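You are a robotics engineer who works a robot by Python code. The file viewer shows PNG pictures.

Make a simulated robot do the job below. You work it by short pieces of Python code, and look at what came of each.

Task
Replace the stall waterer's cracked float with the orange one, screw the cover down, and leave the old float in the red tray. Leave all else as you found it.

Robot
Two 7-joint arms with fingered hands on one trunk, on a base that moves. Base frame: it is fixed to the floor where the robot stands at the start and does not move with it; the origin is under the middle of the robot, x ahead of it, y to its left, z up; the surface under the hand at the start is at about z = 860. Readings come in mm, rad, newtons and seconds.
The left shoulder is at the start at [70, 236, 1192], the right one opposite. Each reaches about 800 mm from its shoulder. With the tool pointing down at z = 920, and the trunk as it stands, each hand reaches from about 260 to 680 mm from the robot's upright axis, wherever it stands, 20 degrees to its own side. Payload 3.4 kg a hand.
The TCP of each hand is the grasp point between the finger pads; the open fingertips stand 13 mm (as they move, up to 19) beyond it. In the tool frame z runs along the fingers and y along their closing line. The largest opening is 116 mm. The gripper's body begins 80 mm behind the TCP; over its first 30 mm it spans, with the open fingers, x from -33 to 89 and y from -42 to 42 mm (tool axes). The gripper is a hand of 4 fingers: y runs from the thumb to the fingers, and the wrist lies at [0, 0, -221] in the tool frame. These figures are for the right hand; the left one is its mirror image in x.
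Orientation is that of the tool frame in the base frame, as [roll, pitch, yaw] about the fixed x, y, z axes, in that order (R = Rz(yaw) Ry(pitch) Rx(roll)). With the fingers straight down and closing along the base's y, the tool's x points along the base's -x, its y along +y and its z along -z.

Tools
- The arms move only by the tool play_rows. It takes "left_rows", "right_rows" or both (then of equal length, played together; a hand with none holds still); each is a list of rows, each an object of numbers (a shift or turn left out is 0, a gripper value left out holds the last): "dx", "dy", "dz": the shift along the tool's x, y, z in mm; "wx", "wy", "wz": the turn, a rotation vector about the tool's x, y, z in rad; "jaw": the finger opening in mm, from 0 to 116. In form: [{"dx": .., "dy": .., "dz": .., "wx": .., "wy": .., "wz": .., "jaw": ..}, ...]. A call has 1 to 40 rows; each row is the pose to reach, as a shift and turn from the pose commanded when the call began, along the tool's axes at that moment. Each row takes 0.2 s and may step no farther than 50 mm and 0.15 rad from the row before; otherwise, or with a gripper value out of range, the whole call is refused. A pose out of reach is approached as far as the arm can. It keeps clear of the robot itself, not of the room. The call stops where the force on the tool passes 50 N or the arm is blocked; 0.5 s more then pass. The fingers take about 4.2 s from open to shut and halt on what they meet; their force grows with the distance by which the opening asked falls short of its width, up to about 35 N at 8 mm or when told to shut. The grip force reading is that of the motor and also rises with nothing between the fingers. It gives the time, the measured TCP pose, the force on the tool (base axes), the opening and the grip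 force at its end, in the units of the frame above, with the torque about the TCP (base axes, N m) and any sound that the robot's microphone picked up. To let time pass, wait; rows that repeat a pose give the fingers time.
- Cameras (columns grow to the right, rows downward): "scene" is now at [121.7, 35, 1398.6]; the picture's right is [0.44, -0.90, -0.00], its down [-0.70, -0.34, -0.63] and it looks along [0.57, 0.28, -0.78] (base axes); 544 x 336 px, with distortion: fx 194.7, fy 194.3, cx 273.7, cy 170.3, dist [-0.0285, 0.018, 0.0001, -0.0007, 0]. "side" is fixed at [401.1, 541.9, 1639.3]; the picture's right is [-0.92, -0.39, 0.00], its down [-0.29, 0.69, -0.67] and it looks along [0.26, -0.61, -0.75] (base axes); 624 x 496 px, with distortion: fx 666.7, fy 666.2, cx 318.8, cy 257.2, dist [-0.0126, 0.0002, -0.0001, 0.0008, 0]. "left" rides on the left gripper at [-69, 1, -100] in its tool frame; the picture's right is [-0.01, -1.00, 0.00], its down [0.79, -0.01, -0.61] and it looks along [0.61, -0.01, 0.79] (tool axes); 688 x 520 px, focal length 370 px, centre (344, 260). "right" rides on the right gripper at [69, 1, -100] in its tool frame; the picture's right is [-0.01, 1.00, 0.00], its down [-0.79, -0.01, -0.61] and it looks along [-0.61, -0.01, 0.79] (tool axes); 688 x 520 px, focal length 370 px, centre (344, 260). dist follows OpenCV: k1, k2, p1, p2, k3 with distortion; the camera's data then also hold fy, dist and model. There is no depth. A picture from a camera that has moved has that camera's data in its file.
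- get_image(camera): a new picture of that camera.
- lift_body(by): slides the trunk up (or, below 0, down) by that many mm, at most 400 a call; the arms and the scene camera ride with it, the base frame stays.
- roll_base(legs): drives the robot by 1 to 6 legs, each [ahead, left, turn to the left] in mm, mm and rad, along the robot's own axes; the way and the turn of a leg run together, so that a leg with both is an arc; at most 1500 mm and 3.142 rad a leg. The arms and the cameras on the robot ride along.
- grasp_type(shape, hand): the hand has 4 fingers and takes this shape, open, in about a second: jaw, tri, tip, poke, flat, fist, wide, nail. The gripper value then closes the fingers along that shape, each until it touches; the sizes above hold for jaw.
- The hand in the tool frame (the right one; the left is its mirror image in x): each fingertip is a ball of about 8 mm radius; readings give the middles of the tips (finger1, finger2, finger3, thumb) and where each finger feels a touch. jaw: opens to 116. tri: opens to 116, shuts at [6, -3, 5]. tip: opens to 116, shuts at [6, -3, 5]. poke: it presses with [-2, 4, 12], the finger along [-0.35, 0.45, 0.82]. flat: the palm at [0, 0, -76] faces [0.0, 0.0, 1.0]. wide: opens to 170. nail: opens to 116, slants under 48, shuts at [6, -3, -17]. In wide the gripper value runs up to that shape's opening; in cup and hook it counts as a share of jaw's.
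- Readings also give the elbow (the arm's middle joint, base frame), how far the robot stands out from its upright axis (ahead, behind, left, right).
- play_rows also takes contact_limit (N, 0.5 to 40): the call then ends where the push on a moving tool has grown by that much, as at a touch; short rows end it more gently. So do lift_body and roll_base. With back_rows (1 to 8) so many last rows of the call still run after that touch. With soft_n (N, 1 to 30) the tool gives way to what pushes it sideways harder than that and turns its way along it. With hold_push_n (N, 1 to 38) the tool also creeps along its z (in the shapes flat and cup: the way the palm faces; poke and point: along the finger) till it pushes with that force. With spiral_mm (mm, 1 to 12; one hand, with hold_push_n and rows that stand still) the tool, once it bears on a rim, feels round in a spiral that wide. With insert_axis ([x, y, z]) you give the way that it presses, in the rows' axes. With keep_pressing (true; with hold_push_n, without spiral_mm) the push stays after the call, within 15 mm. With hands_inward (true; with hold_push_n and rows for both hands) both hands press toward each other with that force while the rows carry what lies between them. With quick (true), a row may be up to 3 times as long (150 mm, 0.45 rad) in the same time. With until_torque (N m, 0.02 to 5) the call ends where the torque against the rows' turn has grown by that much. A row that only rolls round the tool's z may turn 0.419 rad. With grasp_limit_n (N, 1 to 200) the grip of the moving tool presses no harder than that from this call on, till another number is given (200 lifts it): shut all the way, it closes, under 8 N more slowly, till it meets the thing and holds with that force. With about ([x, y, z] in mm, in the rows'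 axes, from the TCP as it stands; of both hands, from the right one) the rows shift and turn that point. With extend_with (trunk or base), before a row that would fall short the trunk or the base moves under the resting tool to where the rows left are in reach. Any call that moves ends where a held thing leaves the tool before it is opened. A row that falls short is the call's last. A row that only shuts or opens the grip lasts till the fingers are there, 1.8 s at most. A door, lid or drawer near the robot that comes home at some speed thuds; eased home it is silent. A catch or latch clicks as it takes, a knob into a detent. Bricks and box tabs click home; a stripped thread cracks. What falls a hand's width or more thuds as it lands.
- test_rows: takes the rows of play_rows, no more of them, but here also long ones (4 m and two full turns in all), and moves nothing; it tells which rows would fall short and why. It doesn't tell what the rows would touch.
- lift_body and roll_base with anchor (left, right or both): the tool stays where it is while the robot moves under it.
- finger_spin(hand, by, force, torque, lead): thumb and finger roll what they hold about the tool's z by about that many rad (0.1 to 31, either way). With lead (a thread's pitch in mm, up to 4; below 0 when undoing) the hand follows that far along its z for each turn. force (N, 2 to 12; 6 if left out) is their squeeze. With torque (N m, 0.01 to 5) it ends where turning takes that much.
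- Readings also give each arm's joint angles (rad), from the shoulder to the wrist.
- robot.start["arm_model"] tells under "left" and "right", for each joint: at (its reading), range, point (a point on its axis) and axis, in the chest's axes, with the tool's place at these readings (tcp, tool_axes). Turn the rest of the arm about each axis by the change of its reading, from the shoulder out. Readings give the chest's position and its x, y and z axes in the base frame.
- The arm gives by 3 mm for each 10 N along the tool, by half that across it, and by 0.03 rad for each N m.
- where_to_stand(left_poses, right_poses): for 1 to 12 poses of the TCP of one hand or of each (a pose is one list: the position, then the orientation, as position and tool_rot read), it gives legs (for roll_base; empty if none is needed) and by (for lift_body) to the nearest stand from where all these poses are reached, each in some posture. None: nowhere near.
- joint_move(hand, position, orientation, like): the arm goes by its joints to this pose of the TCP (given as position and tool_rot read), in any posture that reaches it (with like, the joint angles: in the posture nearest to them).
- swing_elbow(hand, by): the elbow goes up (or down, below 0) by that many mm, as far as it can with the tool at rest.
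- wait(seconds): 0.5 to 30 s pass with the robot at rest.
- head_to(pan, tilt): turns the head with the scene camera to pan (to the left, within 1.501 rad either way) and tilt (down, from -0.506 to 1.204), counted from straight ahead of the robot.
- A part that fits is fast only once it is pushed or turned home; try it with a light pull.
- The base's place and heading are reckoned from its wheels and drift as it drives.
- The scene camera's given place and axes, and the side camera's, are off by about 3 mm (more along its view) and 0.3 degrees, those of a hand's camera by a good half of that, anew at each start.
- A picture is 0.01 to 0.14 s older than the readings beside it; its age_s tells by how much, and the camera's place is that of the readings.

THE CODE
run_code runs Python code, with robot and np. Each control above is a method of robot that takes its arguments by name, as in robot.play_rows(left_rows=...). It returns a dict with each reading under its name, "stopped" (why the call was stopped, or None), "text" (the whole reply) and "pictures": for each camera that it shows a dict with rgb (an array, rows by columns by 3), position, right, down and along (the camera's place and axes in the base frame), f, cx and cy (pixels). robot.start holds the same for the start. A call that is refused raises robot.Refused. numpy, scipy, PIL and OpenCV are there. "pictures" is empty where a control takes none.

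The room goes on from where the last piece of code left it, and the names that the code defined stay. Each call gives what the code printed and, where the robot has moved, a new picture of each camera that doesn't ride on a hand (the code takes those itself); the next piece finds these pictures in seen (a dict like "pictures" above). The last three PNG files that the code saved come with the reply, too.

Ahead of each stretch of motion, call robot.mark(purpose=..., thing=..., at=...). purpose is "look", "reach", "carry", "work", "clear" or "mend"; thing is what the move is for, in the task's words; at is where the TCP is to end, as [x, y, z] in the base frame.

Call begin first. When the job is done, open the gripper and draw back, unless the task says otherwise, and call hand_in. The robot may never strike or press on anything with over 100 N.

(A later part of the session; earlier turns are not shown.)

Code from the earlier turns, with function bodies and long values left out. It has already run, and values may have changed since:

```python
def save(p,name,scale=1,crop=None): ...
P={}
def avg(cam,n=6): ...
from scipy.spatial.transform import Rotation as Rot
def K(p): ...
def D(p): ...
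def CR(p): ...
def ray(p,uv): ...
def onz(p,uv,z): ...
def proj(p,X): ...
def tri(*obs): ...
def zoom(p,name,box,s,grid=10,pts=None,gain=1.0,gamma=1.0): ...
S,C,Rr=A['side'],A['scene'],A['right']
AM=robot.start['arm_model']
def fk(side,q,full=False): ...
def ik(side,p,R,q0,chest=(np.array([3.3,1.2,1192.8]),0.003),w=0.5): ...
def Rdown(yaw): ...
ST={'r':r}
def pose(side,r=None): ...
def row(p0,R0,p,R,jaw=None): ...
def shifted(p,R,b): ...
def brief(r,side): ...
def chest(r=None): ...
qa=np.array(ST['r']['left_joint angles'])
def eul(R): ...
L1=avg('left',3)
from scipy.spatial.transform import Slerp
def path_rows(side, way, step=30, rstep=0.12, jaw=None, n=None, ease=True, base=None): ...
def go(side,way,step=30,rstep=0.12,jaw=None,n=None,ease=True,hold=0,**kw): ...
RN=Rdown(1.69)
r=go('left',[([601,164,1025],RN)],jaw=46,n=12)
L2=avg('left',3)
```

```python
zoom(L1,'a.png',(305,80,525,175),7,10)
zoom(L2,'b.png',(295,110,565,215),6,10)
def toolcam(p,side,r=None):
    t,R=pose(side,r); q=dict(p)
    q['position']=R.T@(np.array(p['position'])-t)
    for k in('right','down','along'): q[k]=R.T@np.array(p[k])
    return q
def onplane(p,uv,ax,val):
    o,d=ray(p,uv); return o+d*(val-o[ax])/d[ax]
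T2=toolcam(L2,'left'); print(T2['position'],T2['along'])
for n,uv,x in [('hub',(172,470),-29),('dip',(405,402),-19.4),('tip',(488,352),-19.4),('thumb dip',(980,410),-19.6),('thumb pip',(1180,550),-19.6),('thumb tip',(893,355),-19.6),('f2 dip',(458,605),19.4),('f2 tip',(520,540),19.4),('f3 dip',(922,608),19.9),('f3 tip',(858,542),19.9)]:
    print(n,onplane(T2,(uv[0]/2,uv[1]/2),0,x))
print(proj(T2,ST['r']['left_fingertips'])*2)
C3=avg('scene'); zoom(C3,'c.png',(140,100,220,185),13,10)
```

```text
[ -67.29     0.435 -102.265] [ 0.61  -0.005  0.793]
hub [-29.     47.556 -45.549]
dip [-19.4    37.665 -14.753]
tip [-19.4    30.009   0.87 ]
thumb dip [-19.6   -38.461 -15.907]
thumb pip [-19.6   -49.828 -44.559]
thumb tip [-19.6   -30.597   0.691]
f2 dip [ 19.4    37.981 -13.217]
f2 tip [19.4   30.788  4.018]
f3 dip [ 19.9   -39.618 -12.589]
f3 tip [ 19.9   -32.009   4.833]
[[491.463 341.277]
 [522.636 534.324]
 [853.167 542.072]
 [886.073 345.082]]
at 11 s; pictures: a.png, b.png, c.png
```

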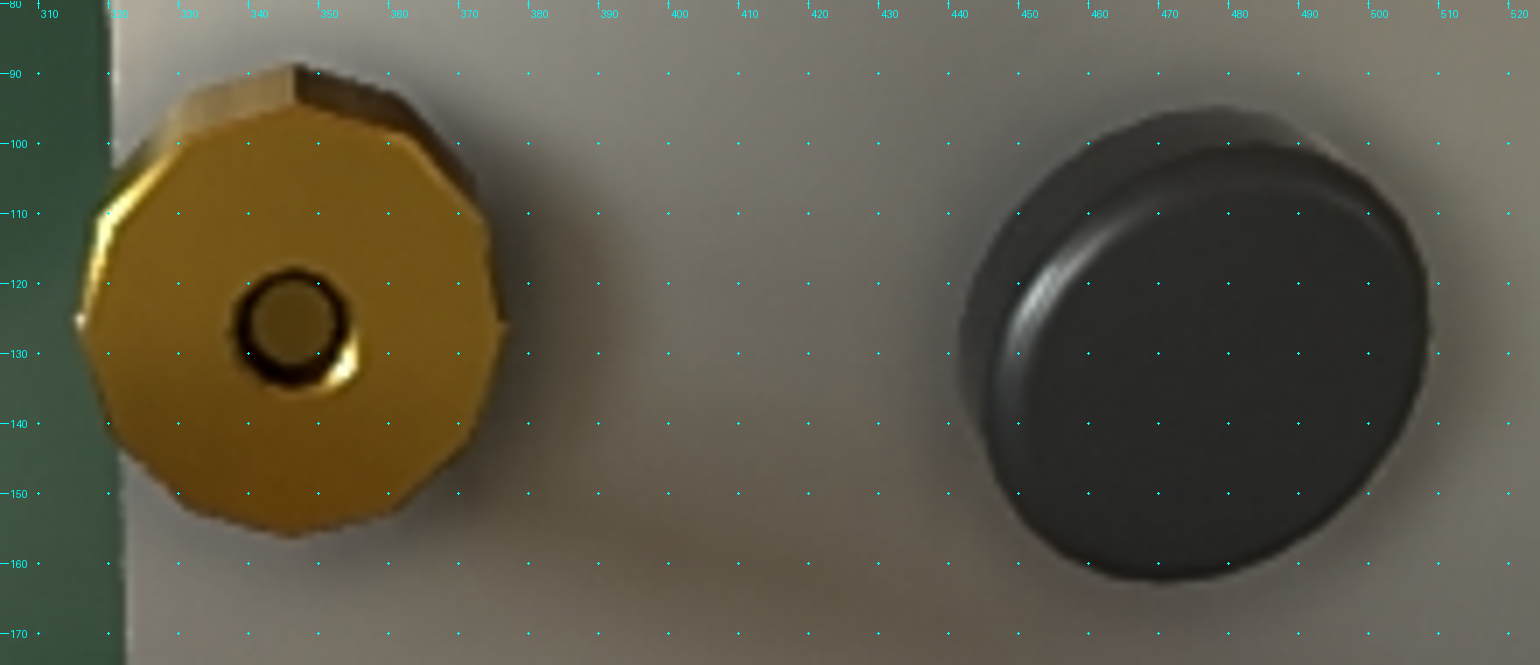

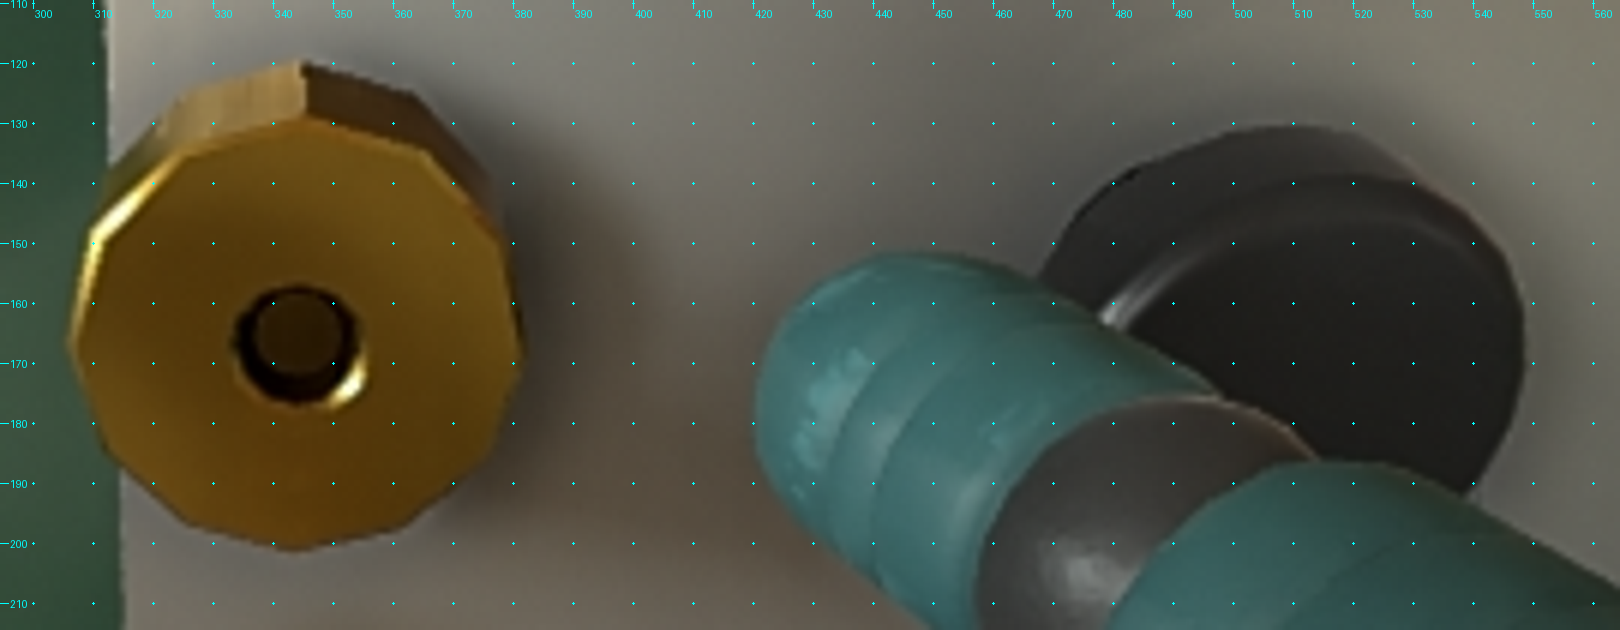

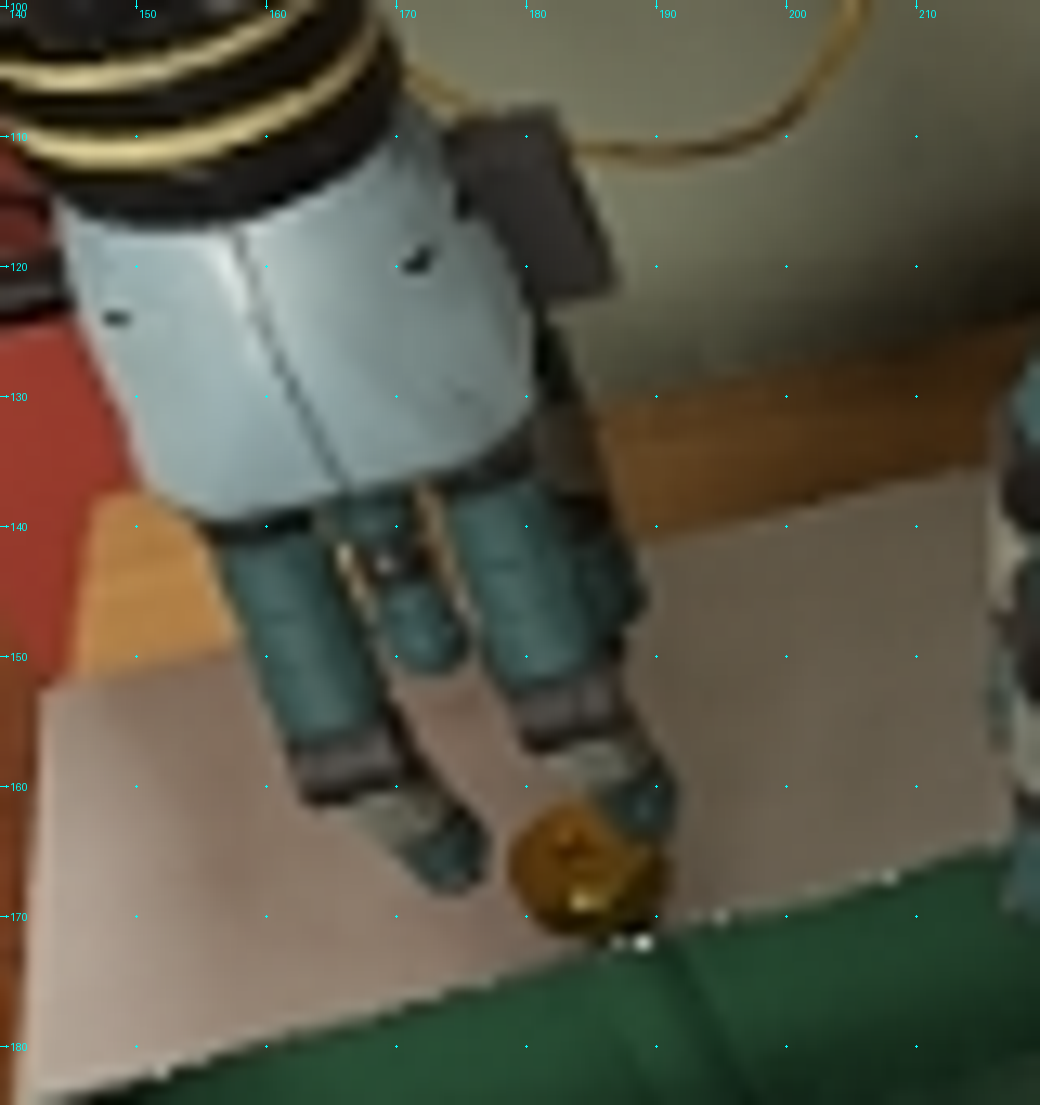

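```python
v1=[(346.6,94.3),(376.8,126.3),(346.2,156.7),(315.5,125.3)]; v2=[(345,128.7),(382,167.5),(343.5,201.5),(305.8,166.3)]
for z in (976,979,982):
    a=np.array([onz(L1,u,z) for u in v1]);b=np.array([onz(L2,u,z) for u in v2])
    print(z,a.mean(0),b.mean(0),[round(np.linalg.norm(x[i]-x[i+2]),2) for x in (a,b) for i in (0,1)])
    top=b[0]
    for h in (12,14,16,18): print('    h',h,proj(L2,top-[0,0,h])[0],proj(L1,a[0]-[0,0,h])[0])
# side camera: nut height
n=onz(S,(285.3,364.3),981.5)
th=np.linspace(0,2*np.pi,25)
def circ(c,r_): return np.array(c)+np.c_[r_*np.cos(th),r_*np.sin(th),0*th]
k=onz(S,(231.5,347),990)
zoom(S,'a.png',(205,325,310,395),14,10,pts=np.vstack([proj(S,circ(n,15.5)),proj(S,circ(n-[0,0,14],15.5)),proj(S,circ(k-[0,0,2],15)),proj(S,circ(k-[0,0,13],15))]))
print(n,k)
# mid line of the cover in the side picture
cs=np.array([onz(S,uv,962) for uv in [(230,275.2),(326,297),(262.6,471),(148.8,438)]]);print(cs,cs.mean(0))
# fingertip outline in hand camera
def sph(p,c,r_):
    d=np.array(c)-p['position'];D_=np.linalg.norm(d);d/=D_
    a=np.cross(d,[0,1,0.]);a/=np.linalg.norm(a);b=np.cross(d,a)
    rr=r_*np.sqrt(1-(r_/D_)**2);cc=np.array(c)-d*r_*r_/D_
    return proj(p,cc+rr*(np.outer(np.cos(th),a)+np.outer(np.sin(th),b)))
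zoom(L2,'b.png',(200,135,490,300),5,20,pts=np.vstack([sph(T2,c,8) for c in [(-19,30.8,5),(19,30.8,5),(19,-30.8,5),(-19,-30.8,5)]]))
```

```text
976 [599.373 169.313 976.   ] [600.599 167.161 976.   ] [np.float64(32.68), np.float64(32.5), np.float64(32.85), np.float64(32.72)]
    h 12 [344.948 119.734] [346.542  88.545]
    h 14 [344.941 118.344] [346.533  87.64 ]
    h 16 [344.933 116.981] [346.524  86.749]
    h 18 [344.925 115.645] [346.515  85.872]
979 [599.244 170.261 979.   ] [600.43  168.424 979.   ] [np.float64(32.18), np.float64(32.01), np.float64(32.2), np.float64(32.07)]
    h 12 [344.948 119.564] [346.541  88.461]
    h 14 [344.939 118.149] [346.532  87.544]
    h 16 [344.931 116.763] [346.523  86.641]
    h 18 [344.924 115.404] [346.514  85.752]
982 [599.115 171.209 982.   ] [600.261 169.687 982.   ] [np.float64(31.69), np.float64(31.52), np.float64(31.55), np.float64(31.41)]
    h 12 [344.946 119.386] [346.54   88.375]
    h 14 [344.938 117.946] [346.531  87.445]
    h 16 [344.93  116.536] [346.522  86.529]
    h 18 [344.922 115.154] [346.513  85.629]
[602.031 169.76  981.5  ] [667.156 177.762 990.   ]
[[734.52   61.495 962.   ]
 [602.787  45.431 962.   ]
 [573.979 288.641 962.   ]
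 [705.702 303.929 962.   ]] [654.247 174.874 962.   ]
at 11 s; pictures: a.png, b.png
```

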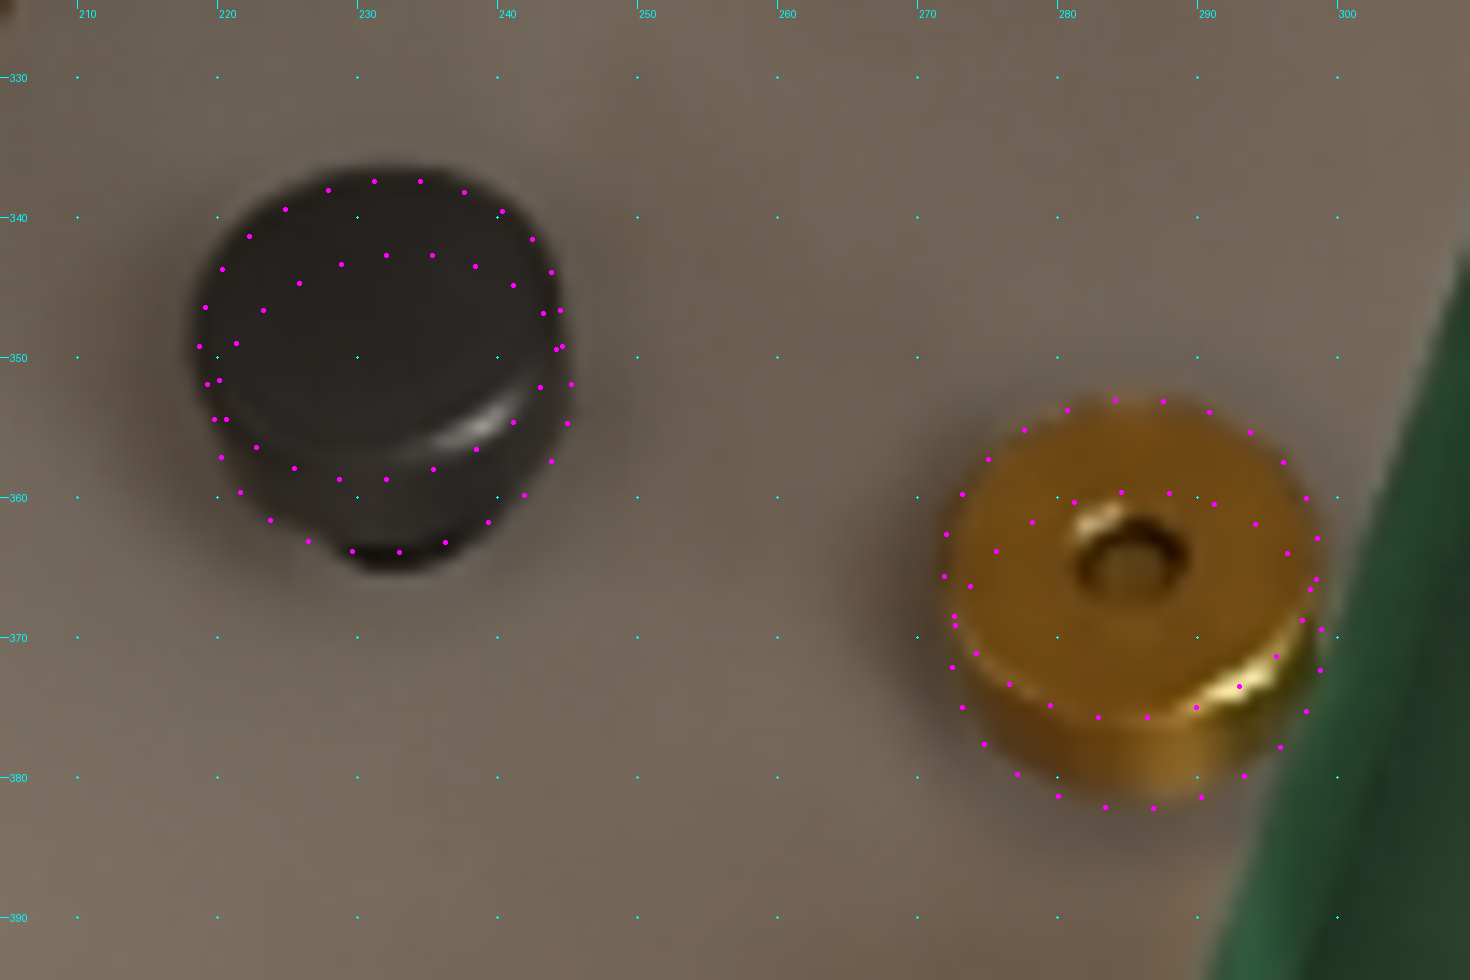

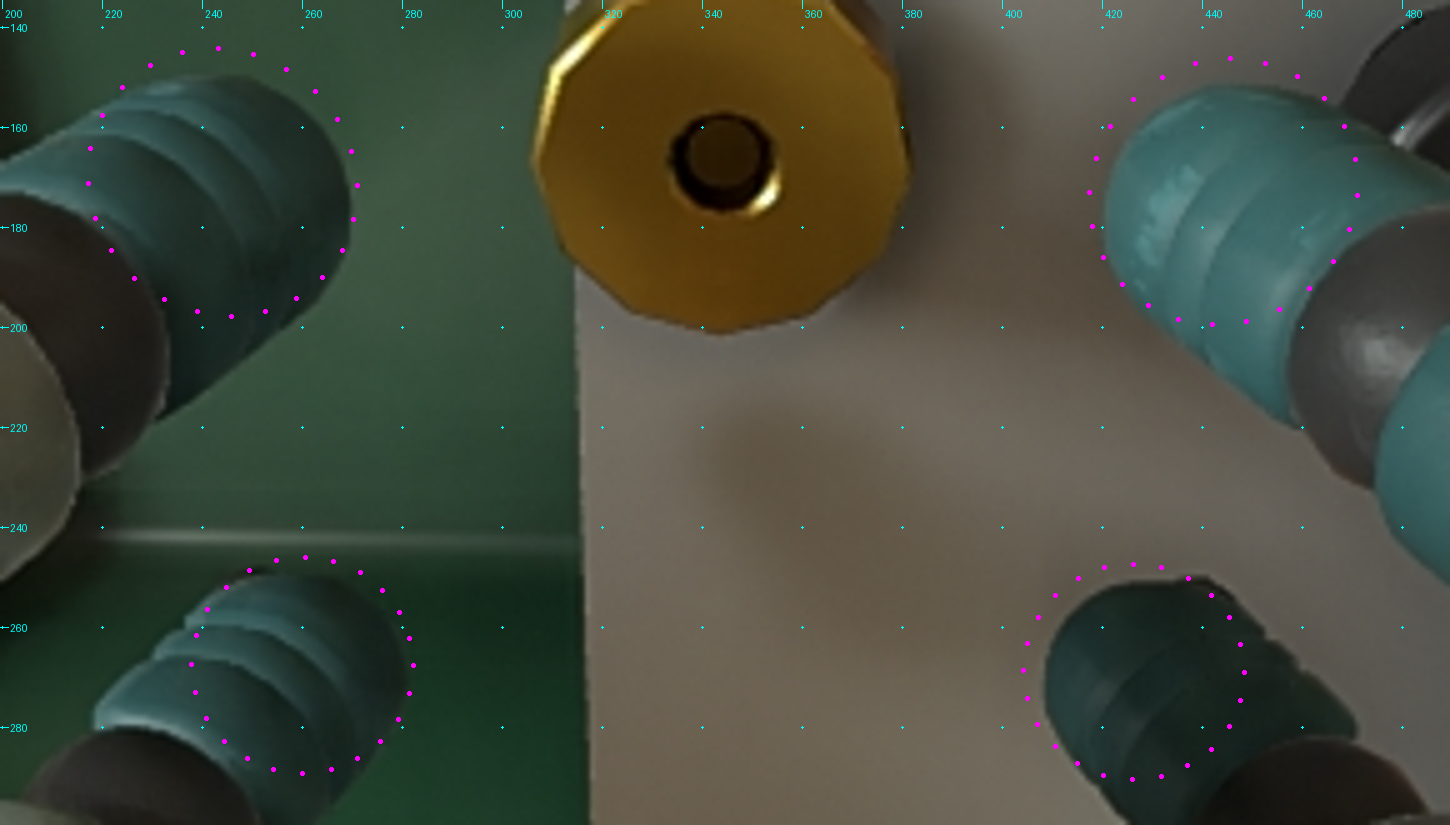

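```python
robot.mark(purpose='reach',thing="cover's thumb nut",at=[600,169.8,979.5])
r=go('left',[([600,169.8,1000],RN),([600,169.8,979.5],RN)],jaw=27,n=7)
L3=avg('left',2); save(L3,'l.png',2)
```

```text
t 12.8 stop None
   position [601.8, 169.7, 980.7]
   tool_rot [-3.137, -0.005, -1.454]
   wrist_force [0.3, 0.1, 0.8]
   wrist_torque [0.03, 0.03, -0.02]
   opening 25.7
   grip_force 0.1
   fingertips [[-19.0, 22.0, 4.0], [19.6, 20.7, 3.7], [19.1, -20.3, 4.5], [-18.6, -21.5, 4.7]]
   joint angles [1.532, 0.56, -1.48, 1.445, -1.614, 1.628, 1.0]
  * left joints allow a turn about the tool's z of: [3.84, -1.92]
at 13 s; pictures: scene, side, l.png
```

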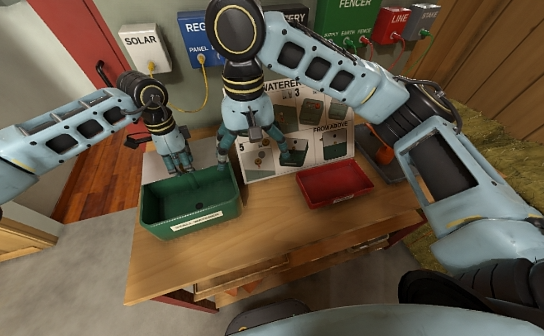

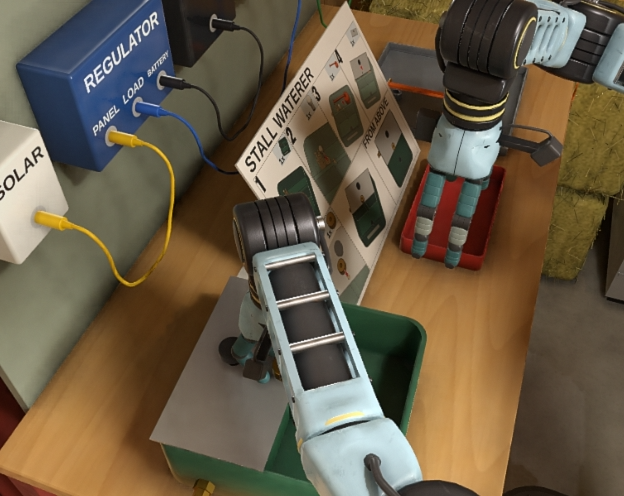

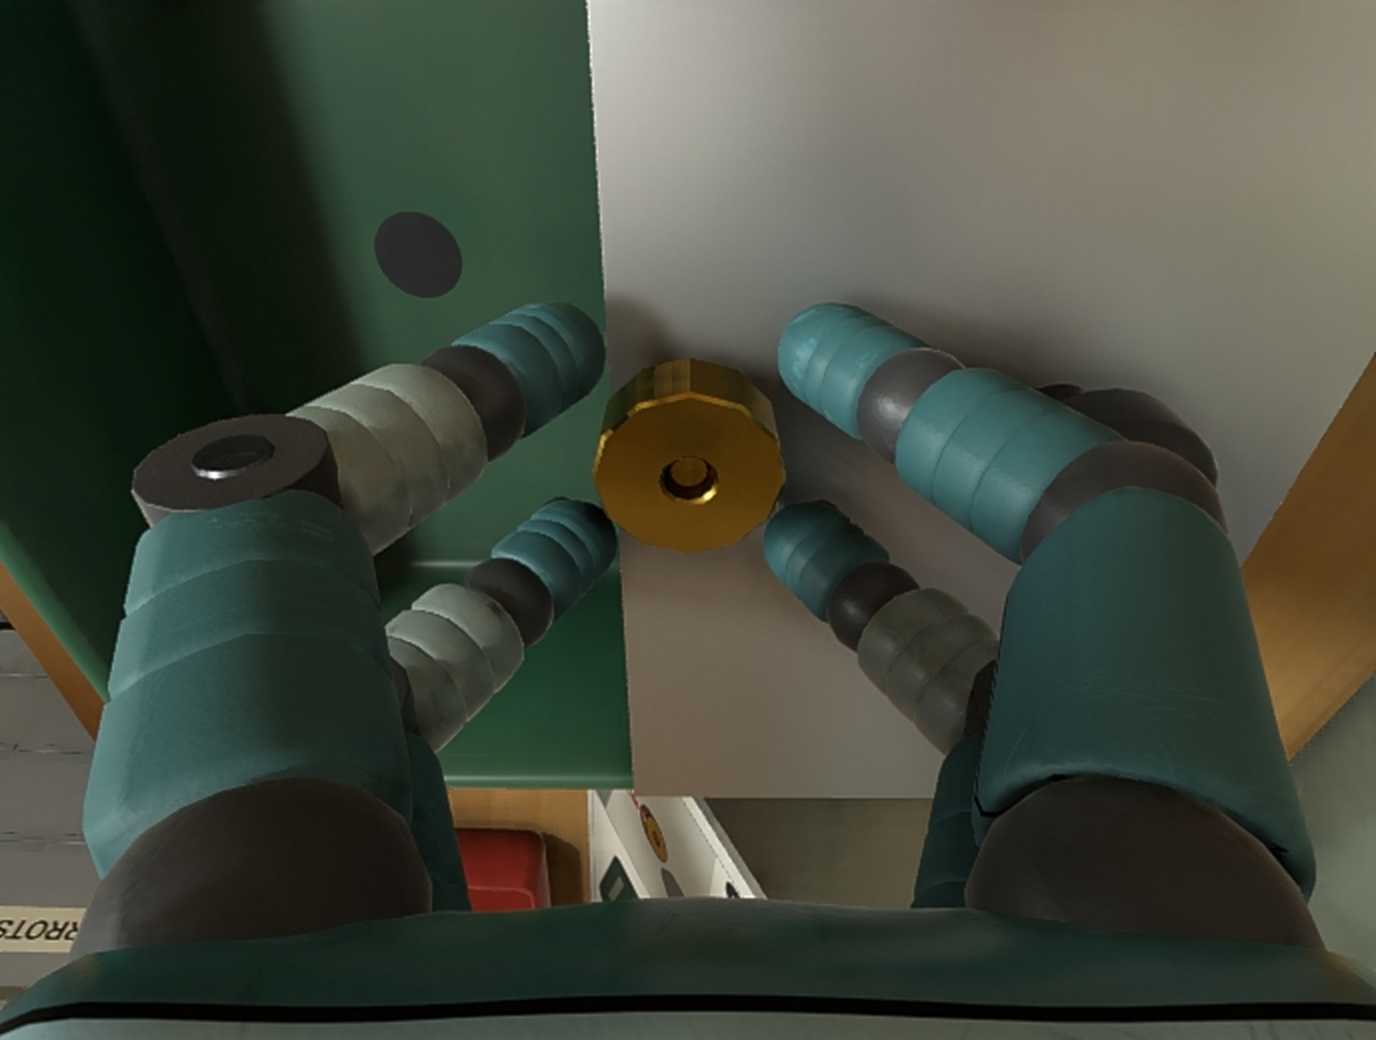

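```python
zoom(L3,'a.png',(285,170,405,285),10,10)
v3=[(345,195.3),(392.5,238.8),(344,276.2),(296.3,238)]
T3=toolcam(L3,'left');print(T3['position'],T3['along'],toolcam(P['left'],'left',robot.start)['position'])
for z in (-3,-1,1,3):
    a=np.array([onplane(T3,u,2,z) for u in v3]);print(z,a.mean(0),[round(np.linalg.norm(a[i]-a[i+2]),2) for i in (0,1)])
for i in range(4): print(tri((L1,v1[i]),(L2,v2[i]),(L3,v3[i])))
```

```text
[-68.227   1.748 -99.851] [ 0.607 -0.003  0.795] [ -67.796    0.72  -102.135]
-3 [-2.784  1.319 -3.   ] [np.float64(30.56), np.float64(30.3)]
-1 [-1.433  1.31  -1.   ] [np.float64(31.19), np.float64(30.93)]
1 [-0.081  1.301  1.   ] [np.float64(31.82), np.float64(31.55)]
3 [1.27  1.292 3.   ] [np.float64(32.45), np.float64(32.18)]
(array([598.13 , 185.985, 981.551]), [0.99, 0.92, 0.53])
(array([615.275, 172.853, 982.485]), [0.83, 1.04, 0.5])
(array([601.891, 154.205, 980.855]), [0.81, 0.84, 0.49])
(array([584.279, 168.823, 981.46 ]), [1.21, 1.06, 0.71])
at 13 s; pictures: a.png
```

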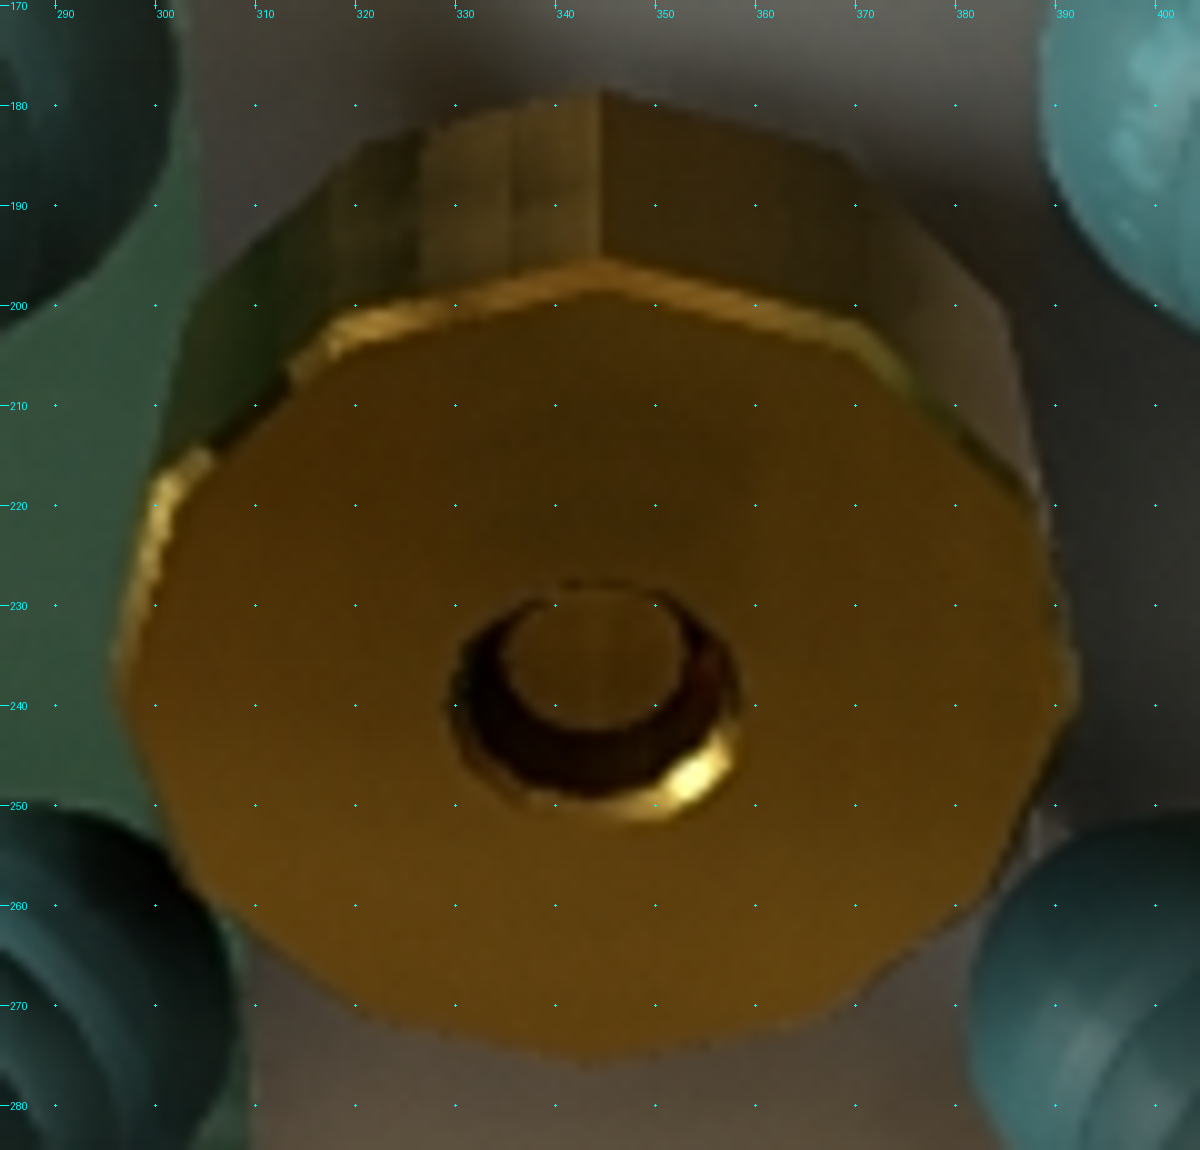

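```python
for L in (L1,L2,L3): print(L['position'],L['along'],L['right'])
robot.mark(purpose='work',thing="cover's thumb nut",at=[600.5,169.8,981])
r=robot.play_rows(left_rows=[{'jaw':0}],grasp_limit_n=18); brief(r,'left')
L4=avg('left',2); save(L4,'l.png',2); print(L4['position'])
```

```text
[ 590.8  232.2 1175. ] [ 0.074 -0.605 -0.793] [ 0.992  0.126 -0.003]
[ 592.1  230.7 1126.9] [ 0.08  -0.598 -0.798] [ 0.991  0.133 -0.   ]
[ 591.6  237.7 1080.2] [ 0.078 -0.606 -0.792] [0.992 0.125 0.002]
t 15.1 stop None
   position [601.9, 169.6, 980.4]
   tool_rot [-3.14, -0.006, -1.453]
   wrist_force [-2.7, 1.8, -0.4]
   wrist_torque [-0.05, 0.05, -0.02]
   opening 6.0
   grip_force 13.4
   fingertips [[-18.8, 7.3, 3.2], [19.0, 12.7, 4.1], [18.5, -12.0, 4.3], [-19.1, -3.7, 3.2]]
   joint angles [1.532, 0.559, -1.48, 1.443, -1.613, 1.628, 1.0]
  * left_mean force: [-0.33, 0.37, 0.12]
  * left_touch: [[-14.8, 5.3, 3.2], [14.5, 9.1, 3.9], [14.9, -8.4, 3.8], [-15.8, -0.7, 3.2]]
  * left joints allow a turn about the tool's z of: [3.84, -1.92]
[ 591.8  237.7 1079.8]
at 15 s; pictures: scene, side, l.png
```

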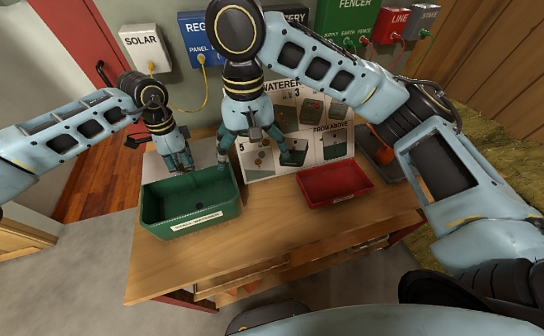

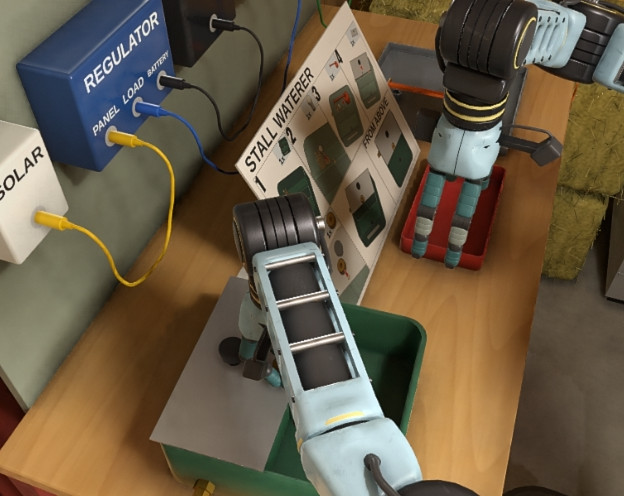

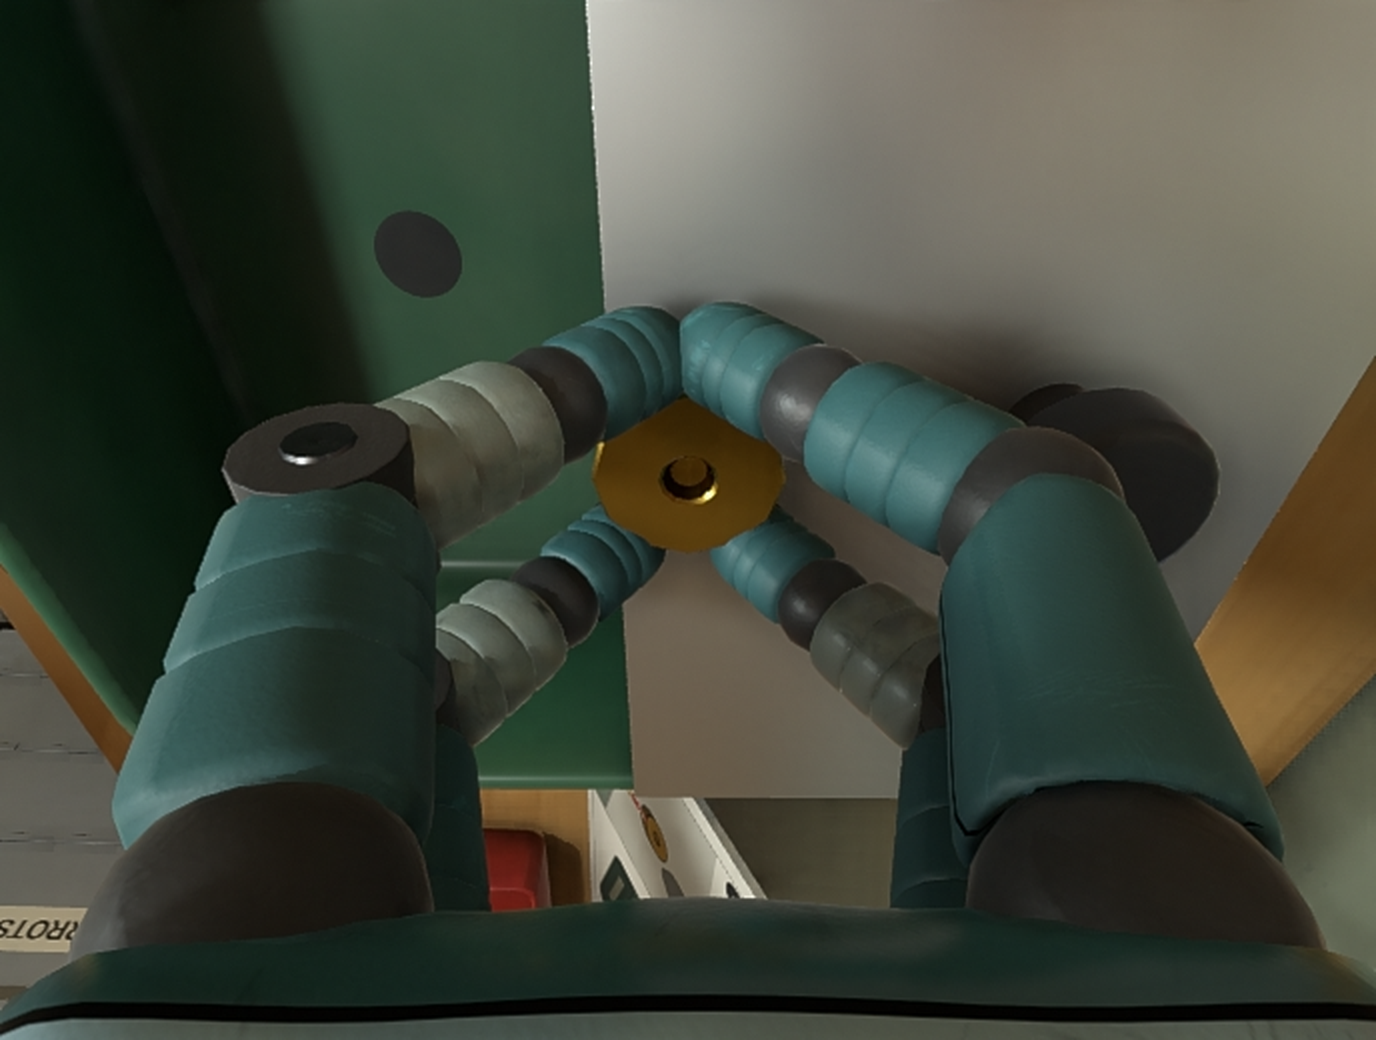

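```python
def E(e): return Rot.from_euler('xyz',e).as_matrix()
def apply(cmd,rw):
    p,R=cmd; return p+R@np.array([rw.get('dx',0),rw.get('dy',0),rw.get('dz',0)]),R@Rot.from_rotvec([rw.get('wx',0),rw.get('wy',0),rw.get('wz',0)]).as_matrix()
c1=(np.array([600,164,1075.]),RN)
c2=apply(c1,row(np.array([599.5,163.4,1074.8]),E([3.139,-0.002,-1.455]),[601,164,1025],RN))
c3=apply(c2,row(np.array([600.8,164.8,1024.1]),E([-3.141,0.008,-1.447]),[600,169.8,979.5],RN))
TL=dict(T3);TL['position']=np.array([-67.8,1,-101.4])
def atpose(T,c,p=None):
    q=dict(p or T); q['position']=c[0]+c[1]@T['position']
    for k in('right','down','along'): q[k]=c[1]@T[k]
    return q
for i in range(4): print(tri((atpose(TL,c1),v1[i]),(atpose(TL,c2),v2[i]),(atpose(TL,c3),v3[i])))
def fkb(side,q=None,r=None):
    r=r or ST['r']; a,R_=fk(side,q if q is not None else r[side+'_joint angles']); Rc=np.array(r['chest axes']).T
    u,s,v=np.linalg.svd(Rc@R_); return np.array(r['chest position'])+Rc@a,u@v
fs=[fkb('left',q) for q in ([1.637,0.496,-1.333,1.367,-1.569,1.841,0.997],[1.611,0.524,-1.45,1.408,-1.566,1.719,1.012],[1.532,0.56,-1.48,1.445,-1.614,1.628,1.0])]
for f_,c_ in zip(fs,(c1,c2,c3)): print(f_[0],np.array(eul(f_[1])),'cmd',c_[0],np.array(eul(c_[1])))
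for i in range(4): print(tri((atpose(TL,fs[0]),v1[i]),(atpose(TL,fs[1]),v2[i]),(atpose(TL,fs[2]),v3[i])))
CMD={'left':c3}
def play(side,rows,**kw):
    r=robot.play_rows(**{side+'_rows':rows},**kw); brief(r,side)
    if r['stopped'] or any(k in kw for k in('soft_n','hold_push_n')) or side not in CMD: CMD[side]=pose(side)
    else: CMD[side]=apply(CMD[side],rows[-1])
    print('   cmd',CMD[side][0],np.array(eul(CMD[side][1])))
    return r
angs=[-.08,-.22,-.45,-.75,-1.1,-1.45,-1.7,-1.85]
r=play('left',[dict(dx=0.8,dy=0.2,dz=a/6.283*1.2,wz=a) for a in angs])
L5=avg('left',2); save(L5,'l.png',2)
```

```text
(array([598.056, 186.699, 984.797]), [0.63, 0.34, 0.29])
(array([615.031, 173.48 , 985.01 ]), [0.33, 0.22, 0.14])
(array([601.805, 155.086, 983.469]), [0.42, 0.23, 0.26])
(array([584.433, 169.724, 984.499]), [0.78, 0.23, 0.55])
[ 597.39   163.933 1076.29 ] [-3.138 -0.003 -1.453] cmd [ 600.  164. 1075.] [ 3.142  0.    -1.452]
[ 598.375  164.577 1027.776] [-3.139  0.007 -1.446] cmd [ 601.614  164.719 1025.205] [-3.139  0.002 -1.448]
[597.913 169.709 981.851] [-3.137 -0.006 -1.454] cmd [600.942 169.465 980.575] [-3.14  -0.006 -1.453]
(array([595.34 , 185.736, 983.778]), [0.08, 0.09, 0.15])
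(array([612.619, 172.325, 984.209]), [0.15, 0.2, 0.05])
(array([599.093, 153.91 , 983.136]), [0.11, 0.2, 0.09])
(array([581.469, 168.789, 984.193]), [0.27, 0.35, 0.37])
t 17.1 stop None
   position [599.2, 168.0, 980.6]
   tool_rot [3.138, -0.002, 0.396]
   wrist_force [-4.0, -0.2, 0.8]
   wrist_torque [0.07, -0.06, -0.05]
   opening 5.9
   grip_force 17.6
   fingertips [[-19.2, 5.0, 2.3], [18.9, 10.8, 3.6], [18.5, -12.0, 4.3], [-19.6, -1.6, 1.3]]
   joint angles [1.504, 0.553, -1.442, 1.447, -1.641, 1.651, 2.855]
  * left_touch: [[-16.4, 3.3, 1.4], [15.2, 7.8, 3.6], [15.3, -7.5, 3.8], -]
  * left joints allow a turn about the tool's z of: [5.76, -0.175]
   cmd [600.837 168.649 980.933] [ 3.135 -0.     0.397]
at 17 s; pictures: scene, side, l.png
```

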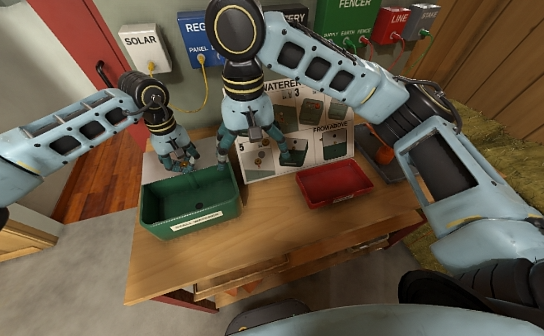

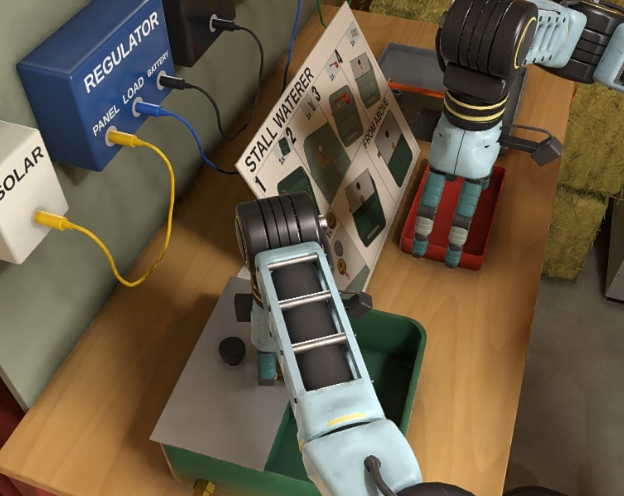

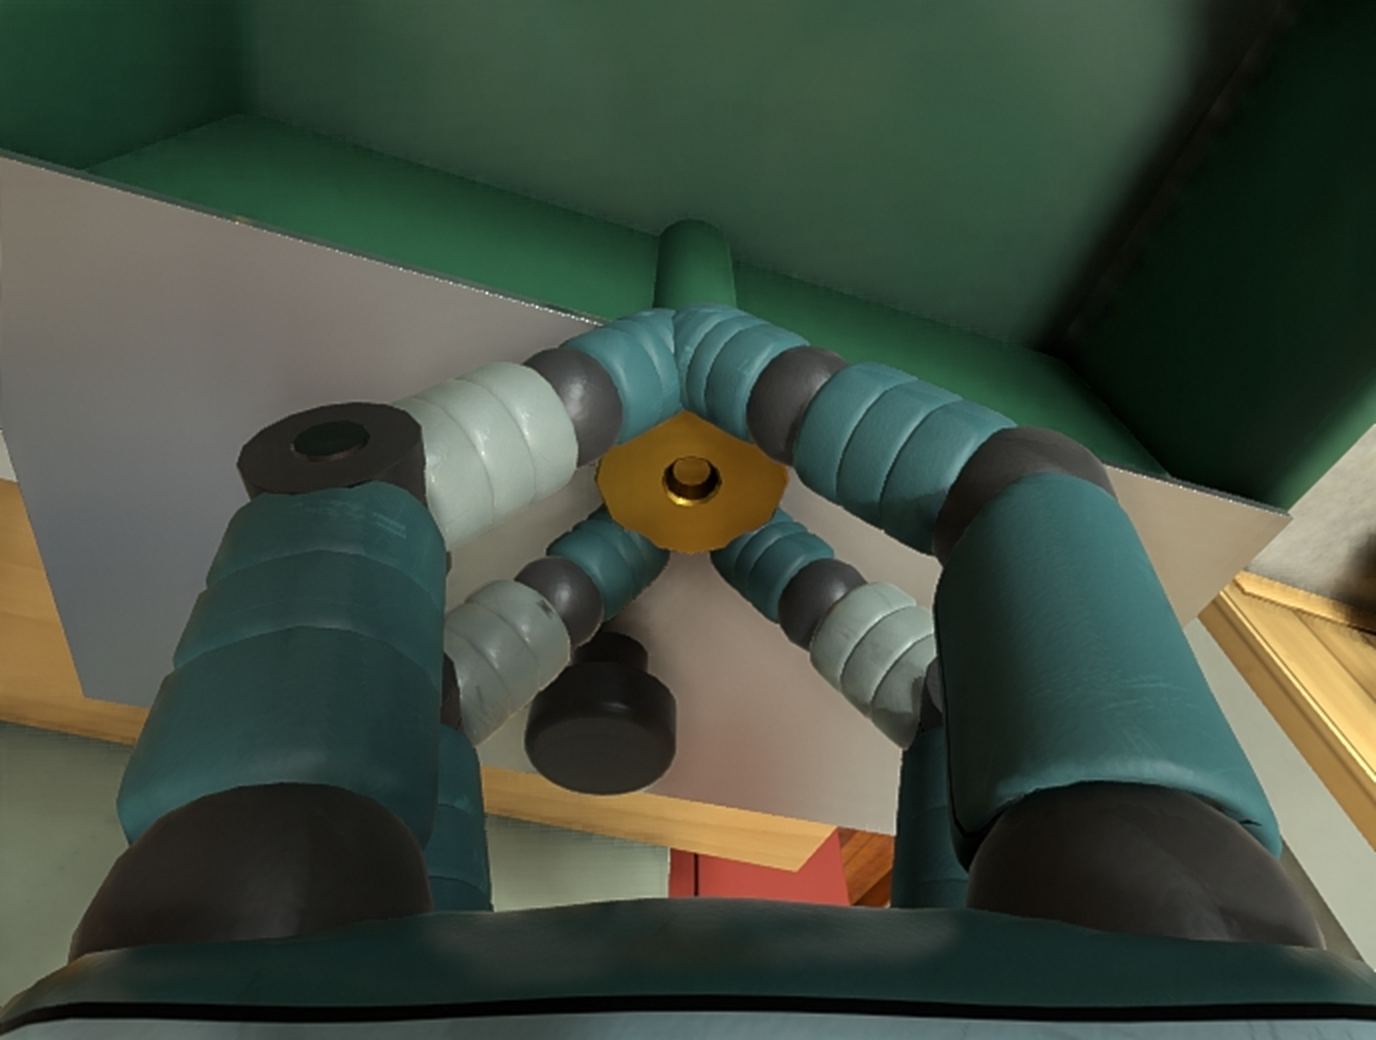

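```python
f4=fkb('left',[1.532,0.559,-1.48,1.443,-1.613,1.628,1.0]); f5=fkb('left')
print(f4[0],f5[0],np.array(eul(f5[1])))
for c in (0,0.8,1.6): print(c,f4[0]+f4[1]@[c,0.3,0],f5[0]+f5[1]@[c,0.0,0])
zoom(L5,'a.png',(285,170,405,285),10,10)
m=AM['left'];print('tcp off axis7',np.cross(np.array(m['tcp'])-m['point'][6],m['axis'][6]))
```

```text
[598.98  167.202 981.446] [597.65  165.428 980.974] [ 3.138 -0.003  0.395]
0 [598.682 167.167 981.445] [597.65  165.428 980.974]
0.8 [598.775 166.372 981.45 ] [598.388 165.736 980.977]
1.6 [598.869 165.578 981.455] [599.127 166.044 980.98 ]
tcp off axis7 [-0.016  0.016 -0.   ]
at 17 s; pictures: a.png
```

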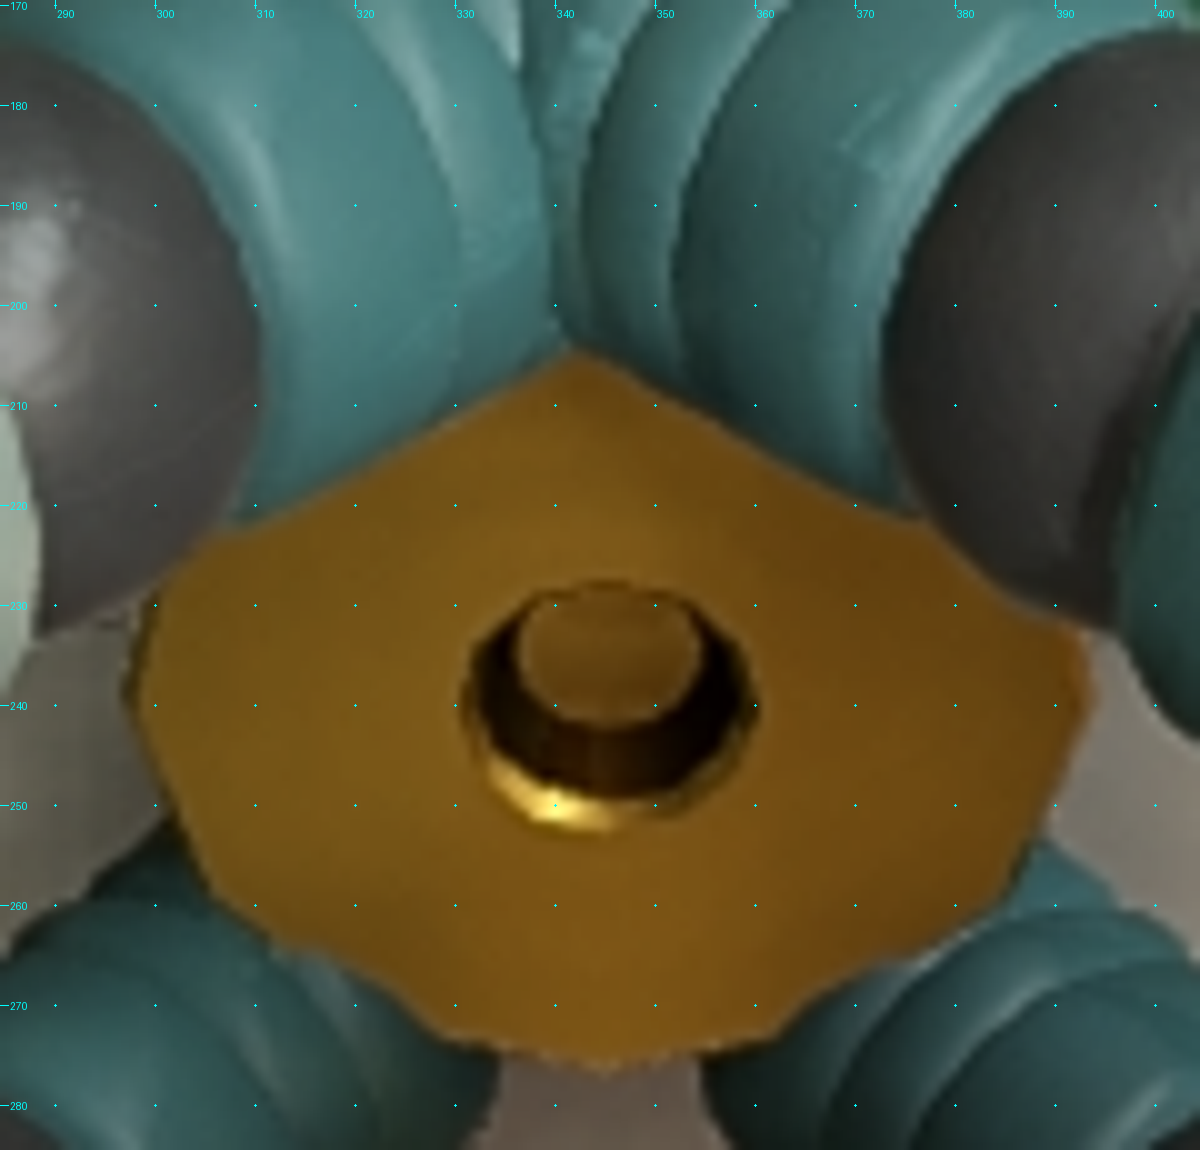

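```python
def ramp(total,mx=0.41):
    n=int(np.ceil(abs(total)/mx+1)); v=np.ones(n); v[0]=v[-1]=0.5
    return list(np.cumsum(v)/v.sum()*total)
robot.mark(purpose='work',thing="cover's thumb nut",at=[601,168.7,983])
rows=[dict(jaw=21)]+[dict(dx=0.3,wz=a,jaw=21) for a in ramp(5.6)]+[dict(dx=0.3,wz=5.6,jaw=0)]
r=play('left',rows,grasp_limit_n=10)
L6=avg('left',1); save(L6,'a.png',1.5)
r=play('left',[dict(wz=a,dz=a/5.6*2.0) for a in ramp(-5.6)])
L7=avg('left',2); save(L7,'l.png',1.5); zoom(L7,'b.png',(285,170,405,285),8,10)
```

```text
t 23.1 stop None
   position [601.5, 168.6, 980.9]
   tool_rot [3.142, 0.003, 1.078]
   wrist_force [0.9, 0.8, 0.6]
   wrist_torque [0.0, 0.02, 0.02]
   opening 8.6
   grip_force 6.6
   fingertips [[-18.8, 12.2, 4.0], [18.7, 7.0, 3.5], [19.4, -9.4, 4.4], [-19.2, -11.6, 4.2]]
   joint angles [1.534, 0.555, -1.487, 1.438, -1.611, 1.627, -2.752]
  * left_touch: [[-13.9, 8.8, 4.0], [12.4, 4.9, 4.0], [12.9, -6.6, 3.9], [-14.2, -9.8, 3.8]]
  * left joints allow a turn about the tool's z of: [0.175, -5.76]
   cmd [601.113 168.765 980.933] [3.136 0.004 1.08 ]
t 26.8 stop None
   position [602.8, 168.8, 982.5]
   tool_rot [3.133, 0.003, 0.397]
   wrist_force [-1.1, -0.9, -0.7]
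   wrist_torque [0.0, -0.01, -0.01]
   opening 8.2
   grip_force 7.3
   fingertips [[-18.5, 11.3, 3.9], [18.7, 7.0, 3.5], [18.9, -7.9, 4.1], [-19.0, -10.8, 3.3]]
   joint angles [1.52, 0.553, -1.459, 1.436, -1.623, 1.639, 2.848]
  * left_touch: [[-14.0, 8.2, 3.5], [13.9, 5.0, 4.1], [14.2, -6.1, 4.2], [-15.3, -7.6, 4.4]]
  * left joints allow a turn about the tool's z of: [5.76, -0.175]
   cmd [601.108 168.777 982.933] [ 3.135 -0.     0.397]
at 27 s; pictures: scene, side, a.png, l.png, b.png
```

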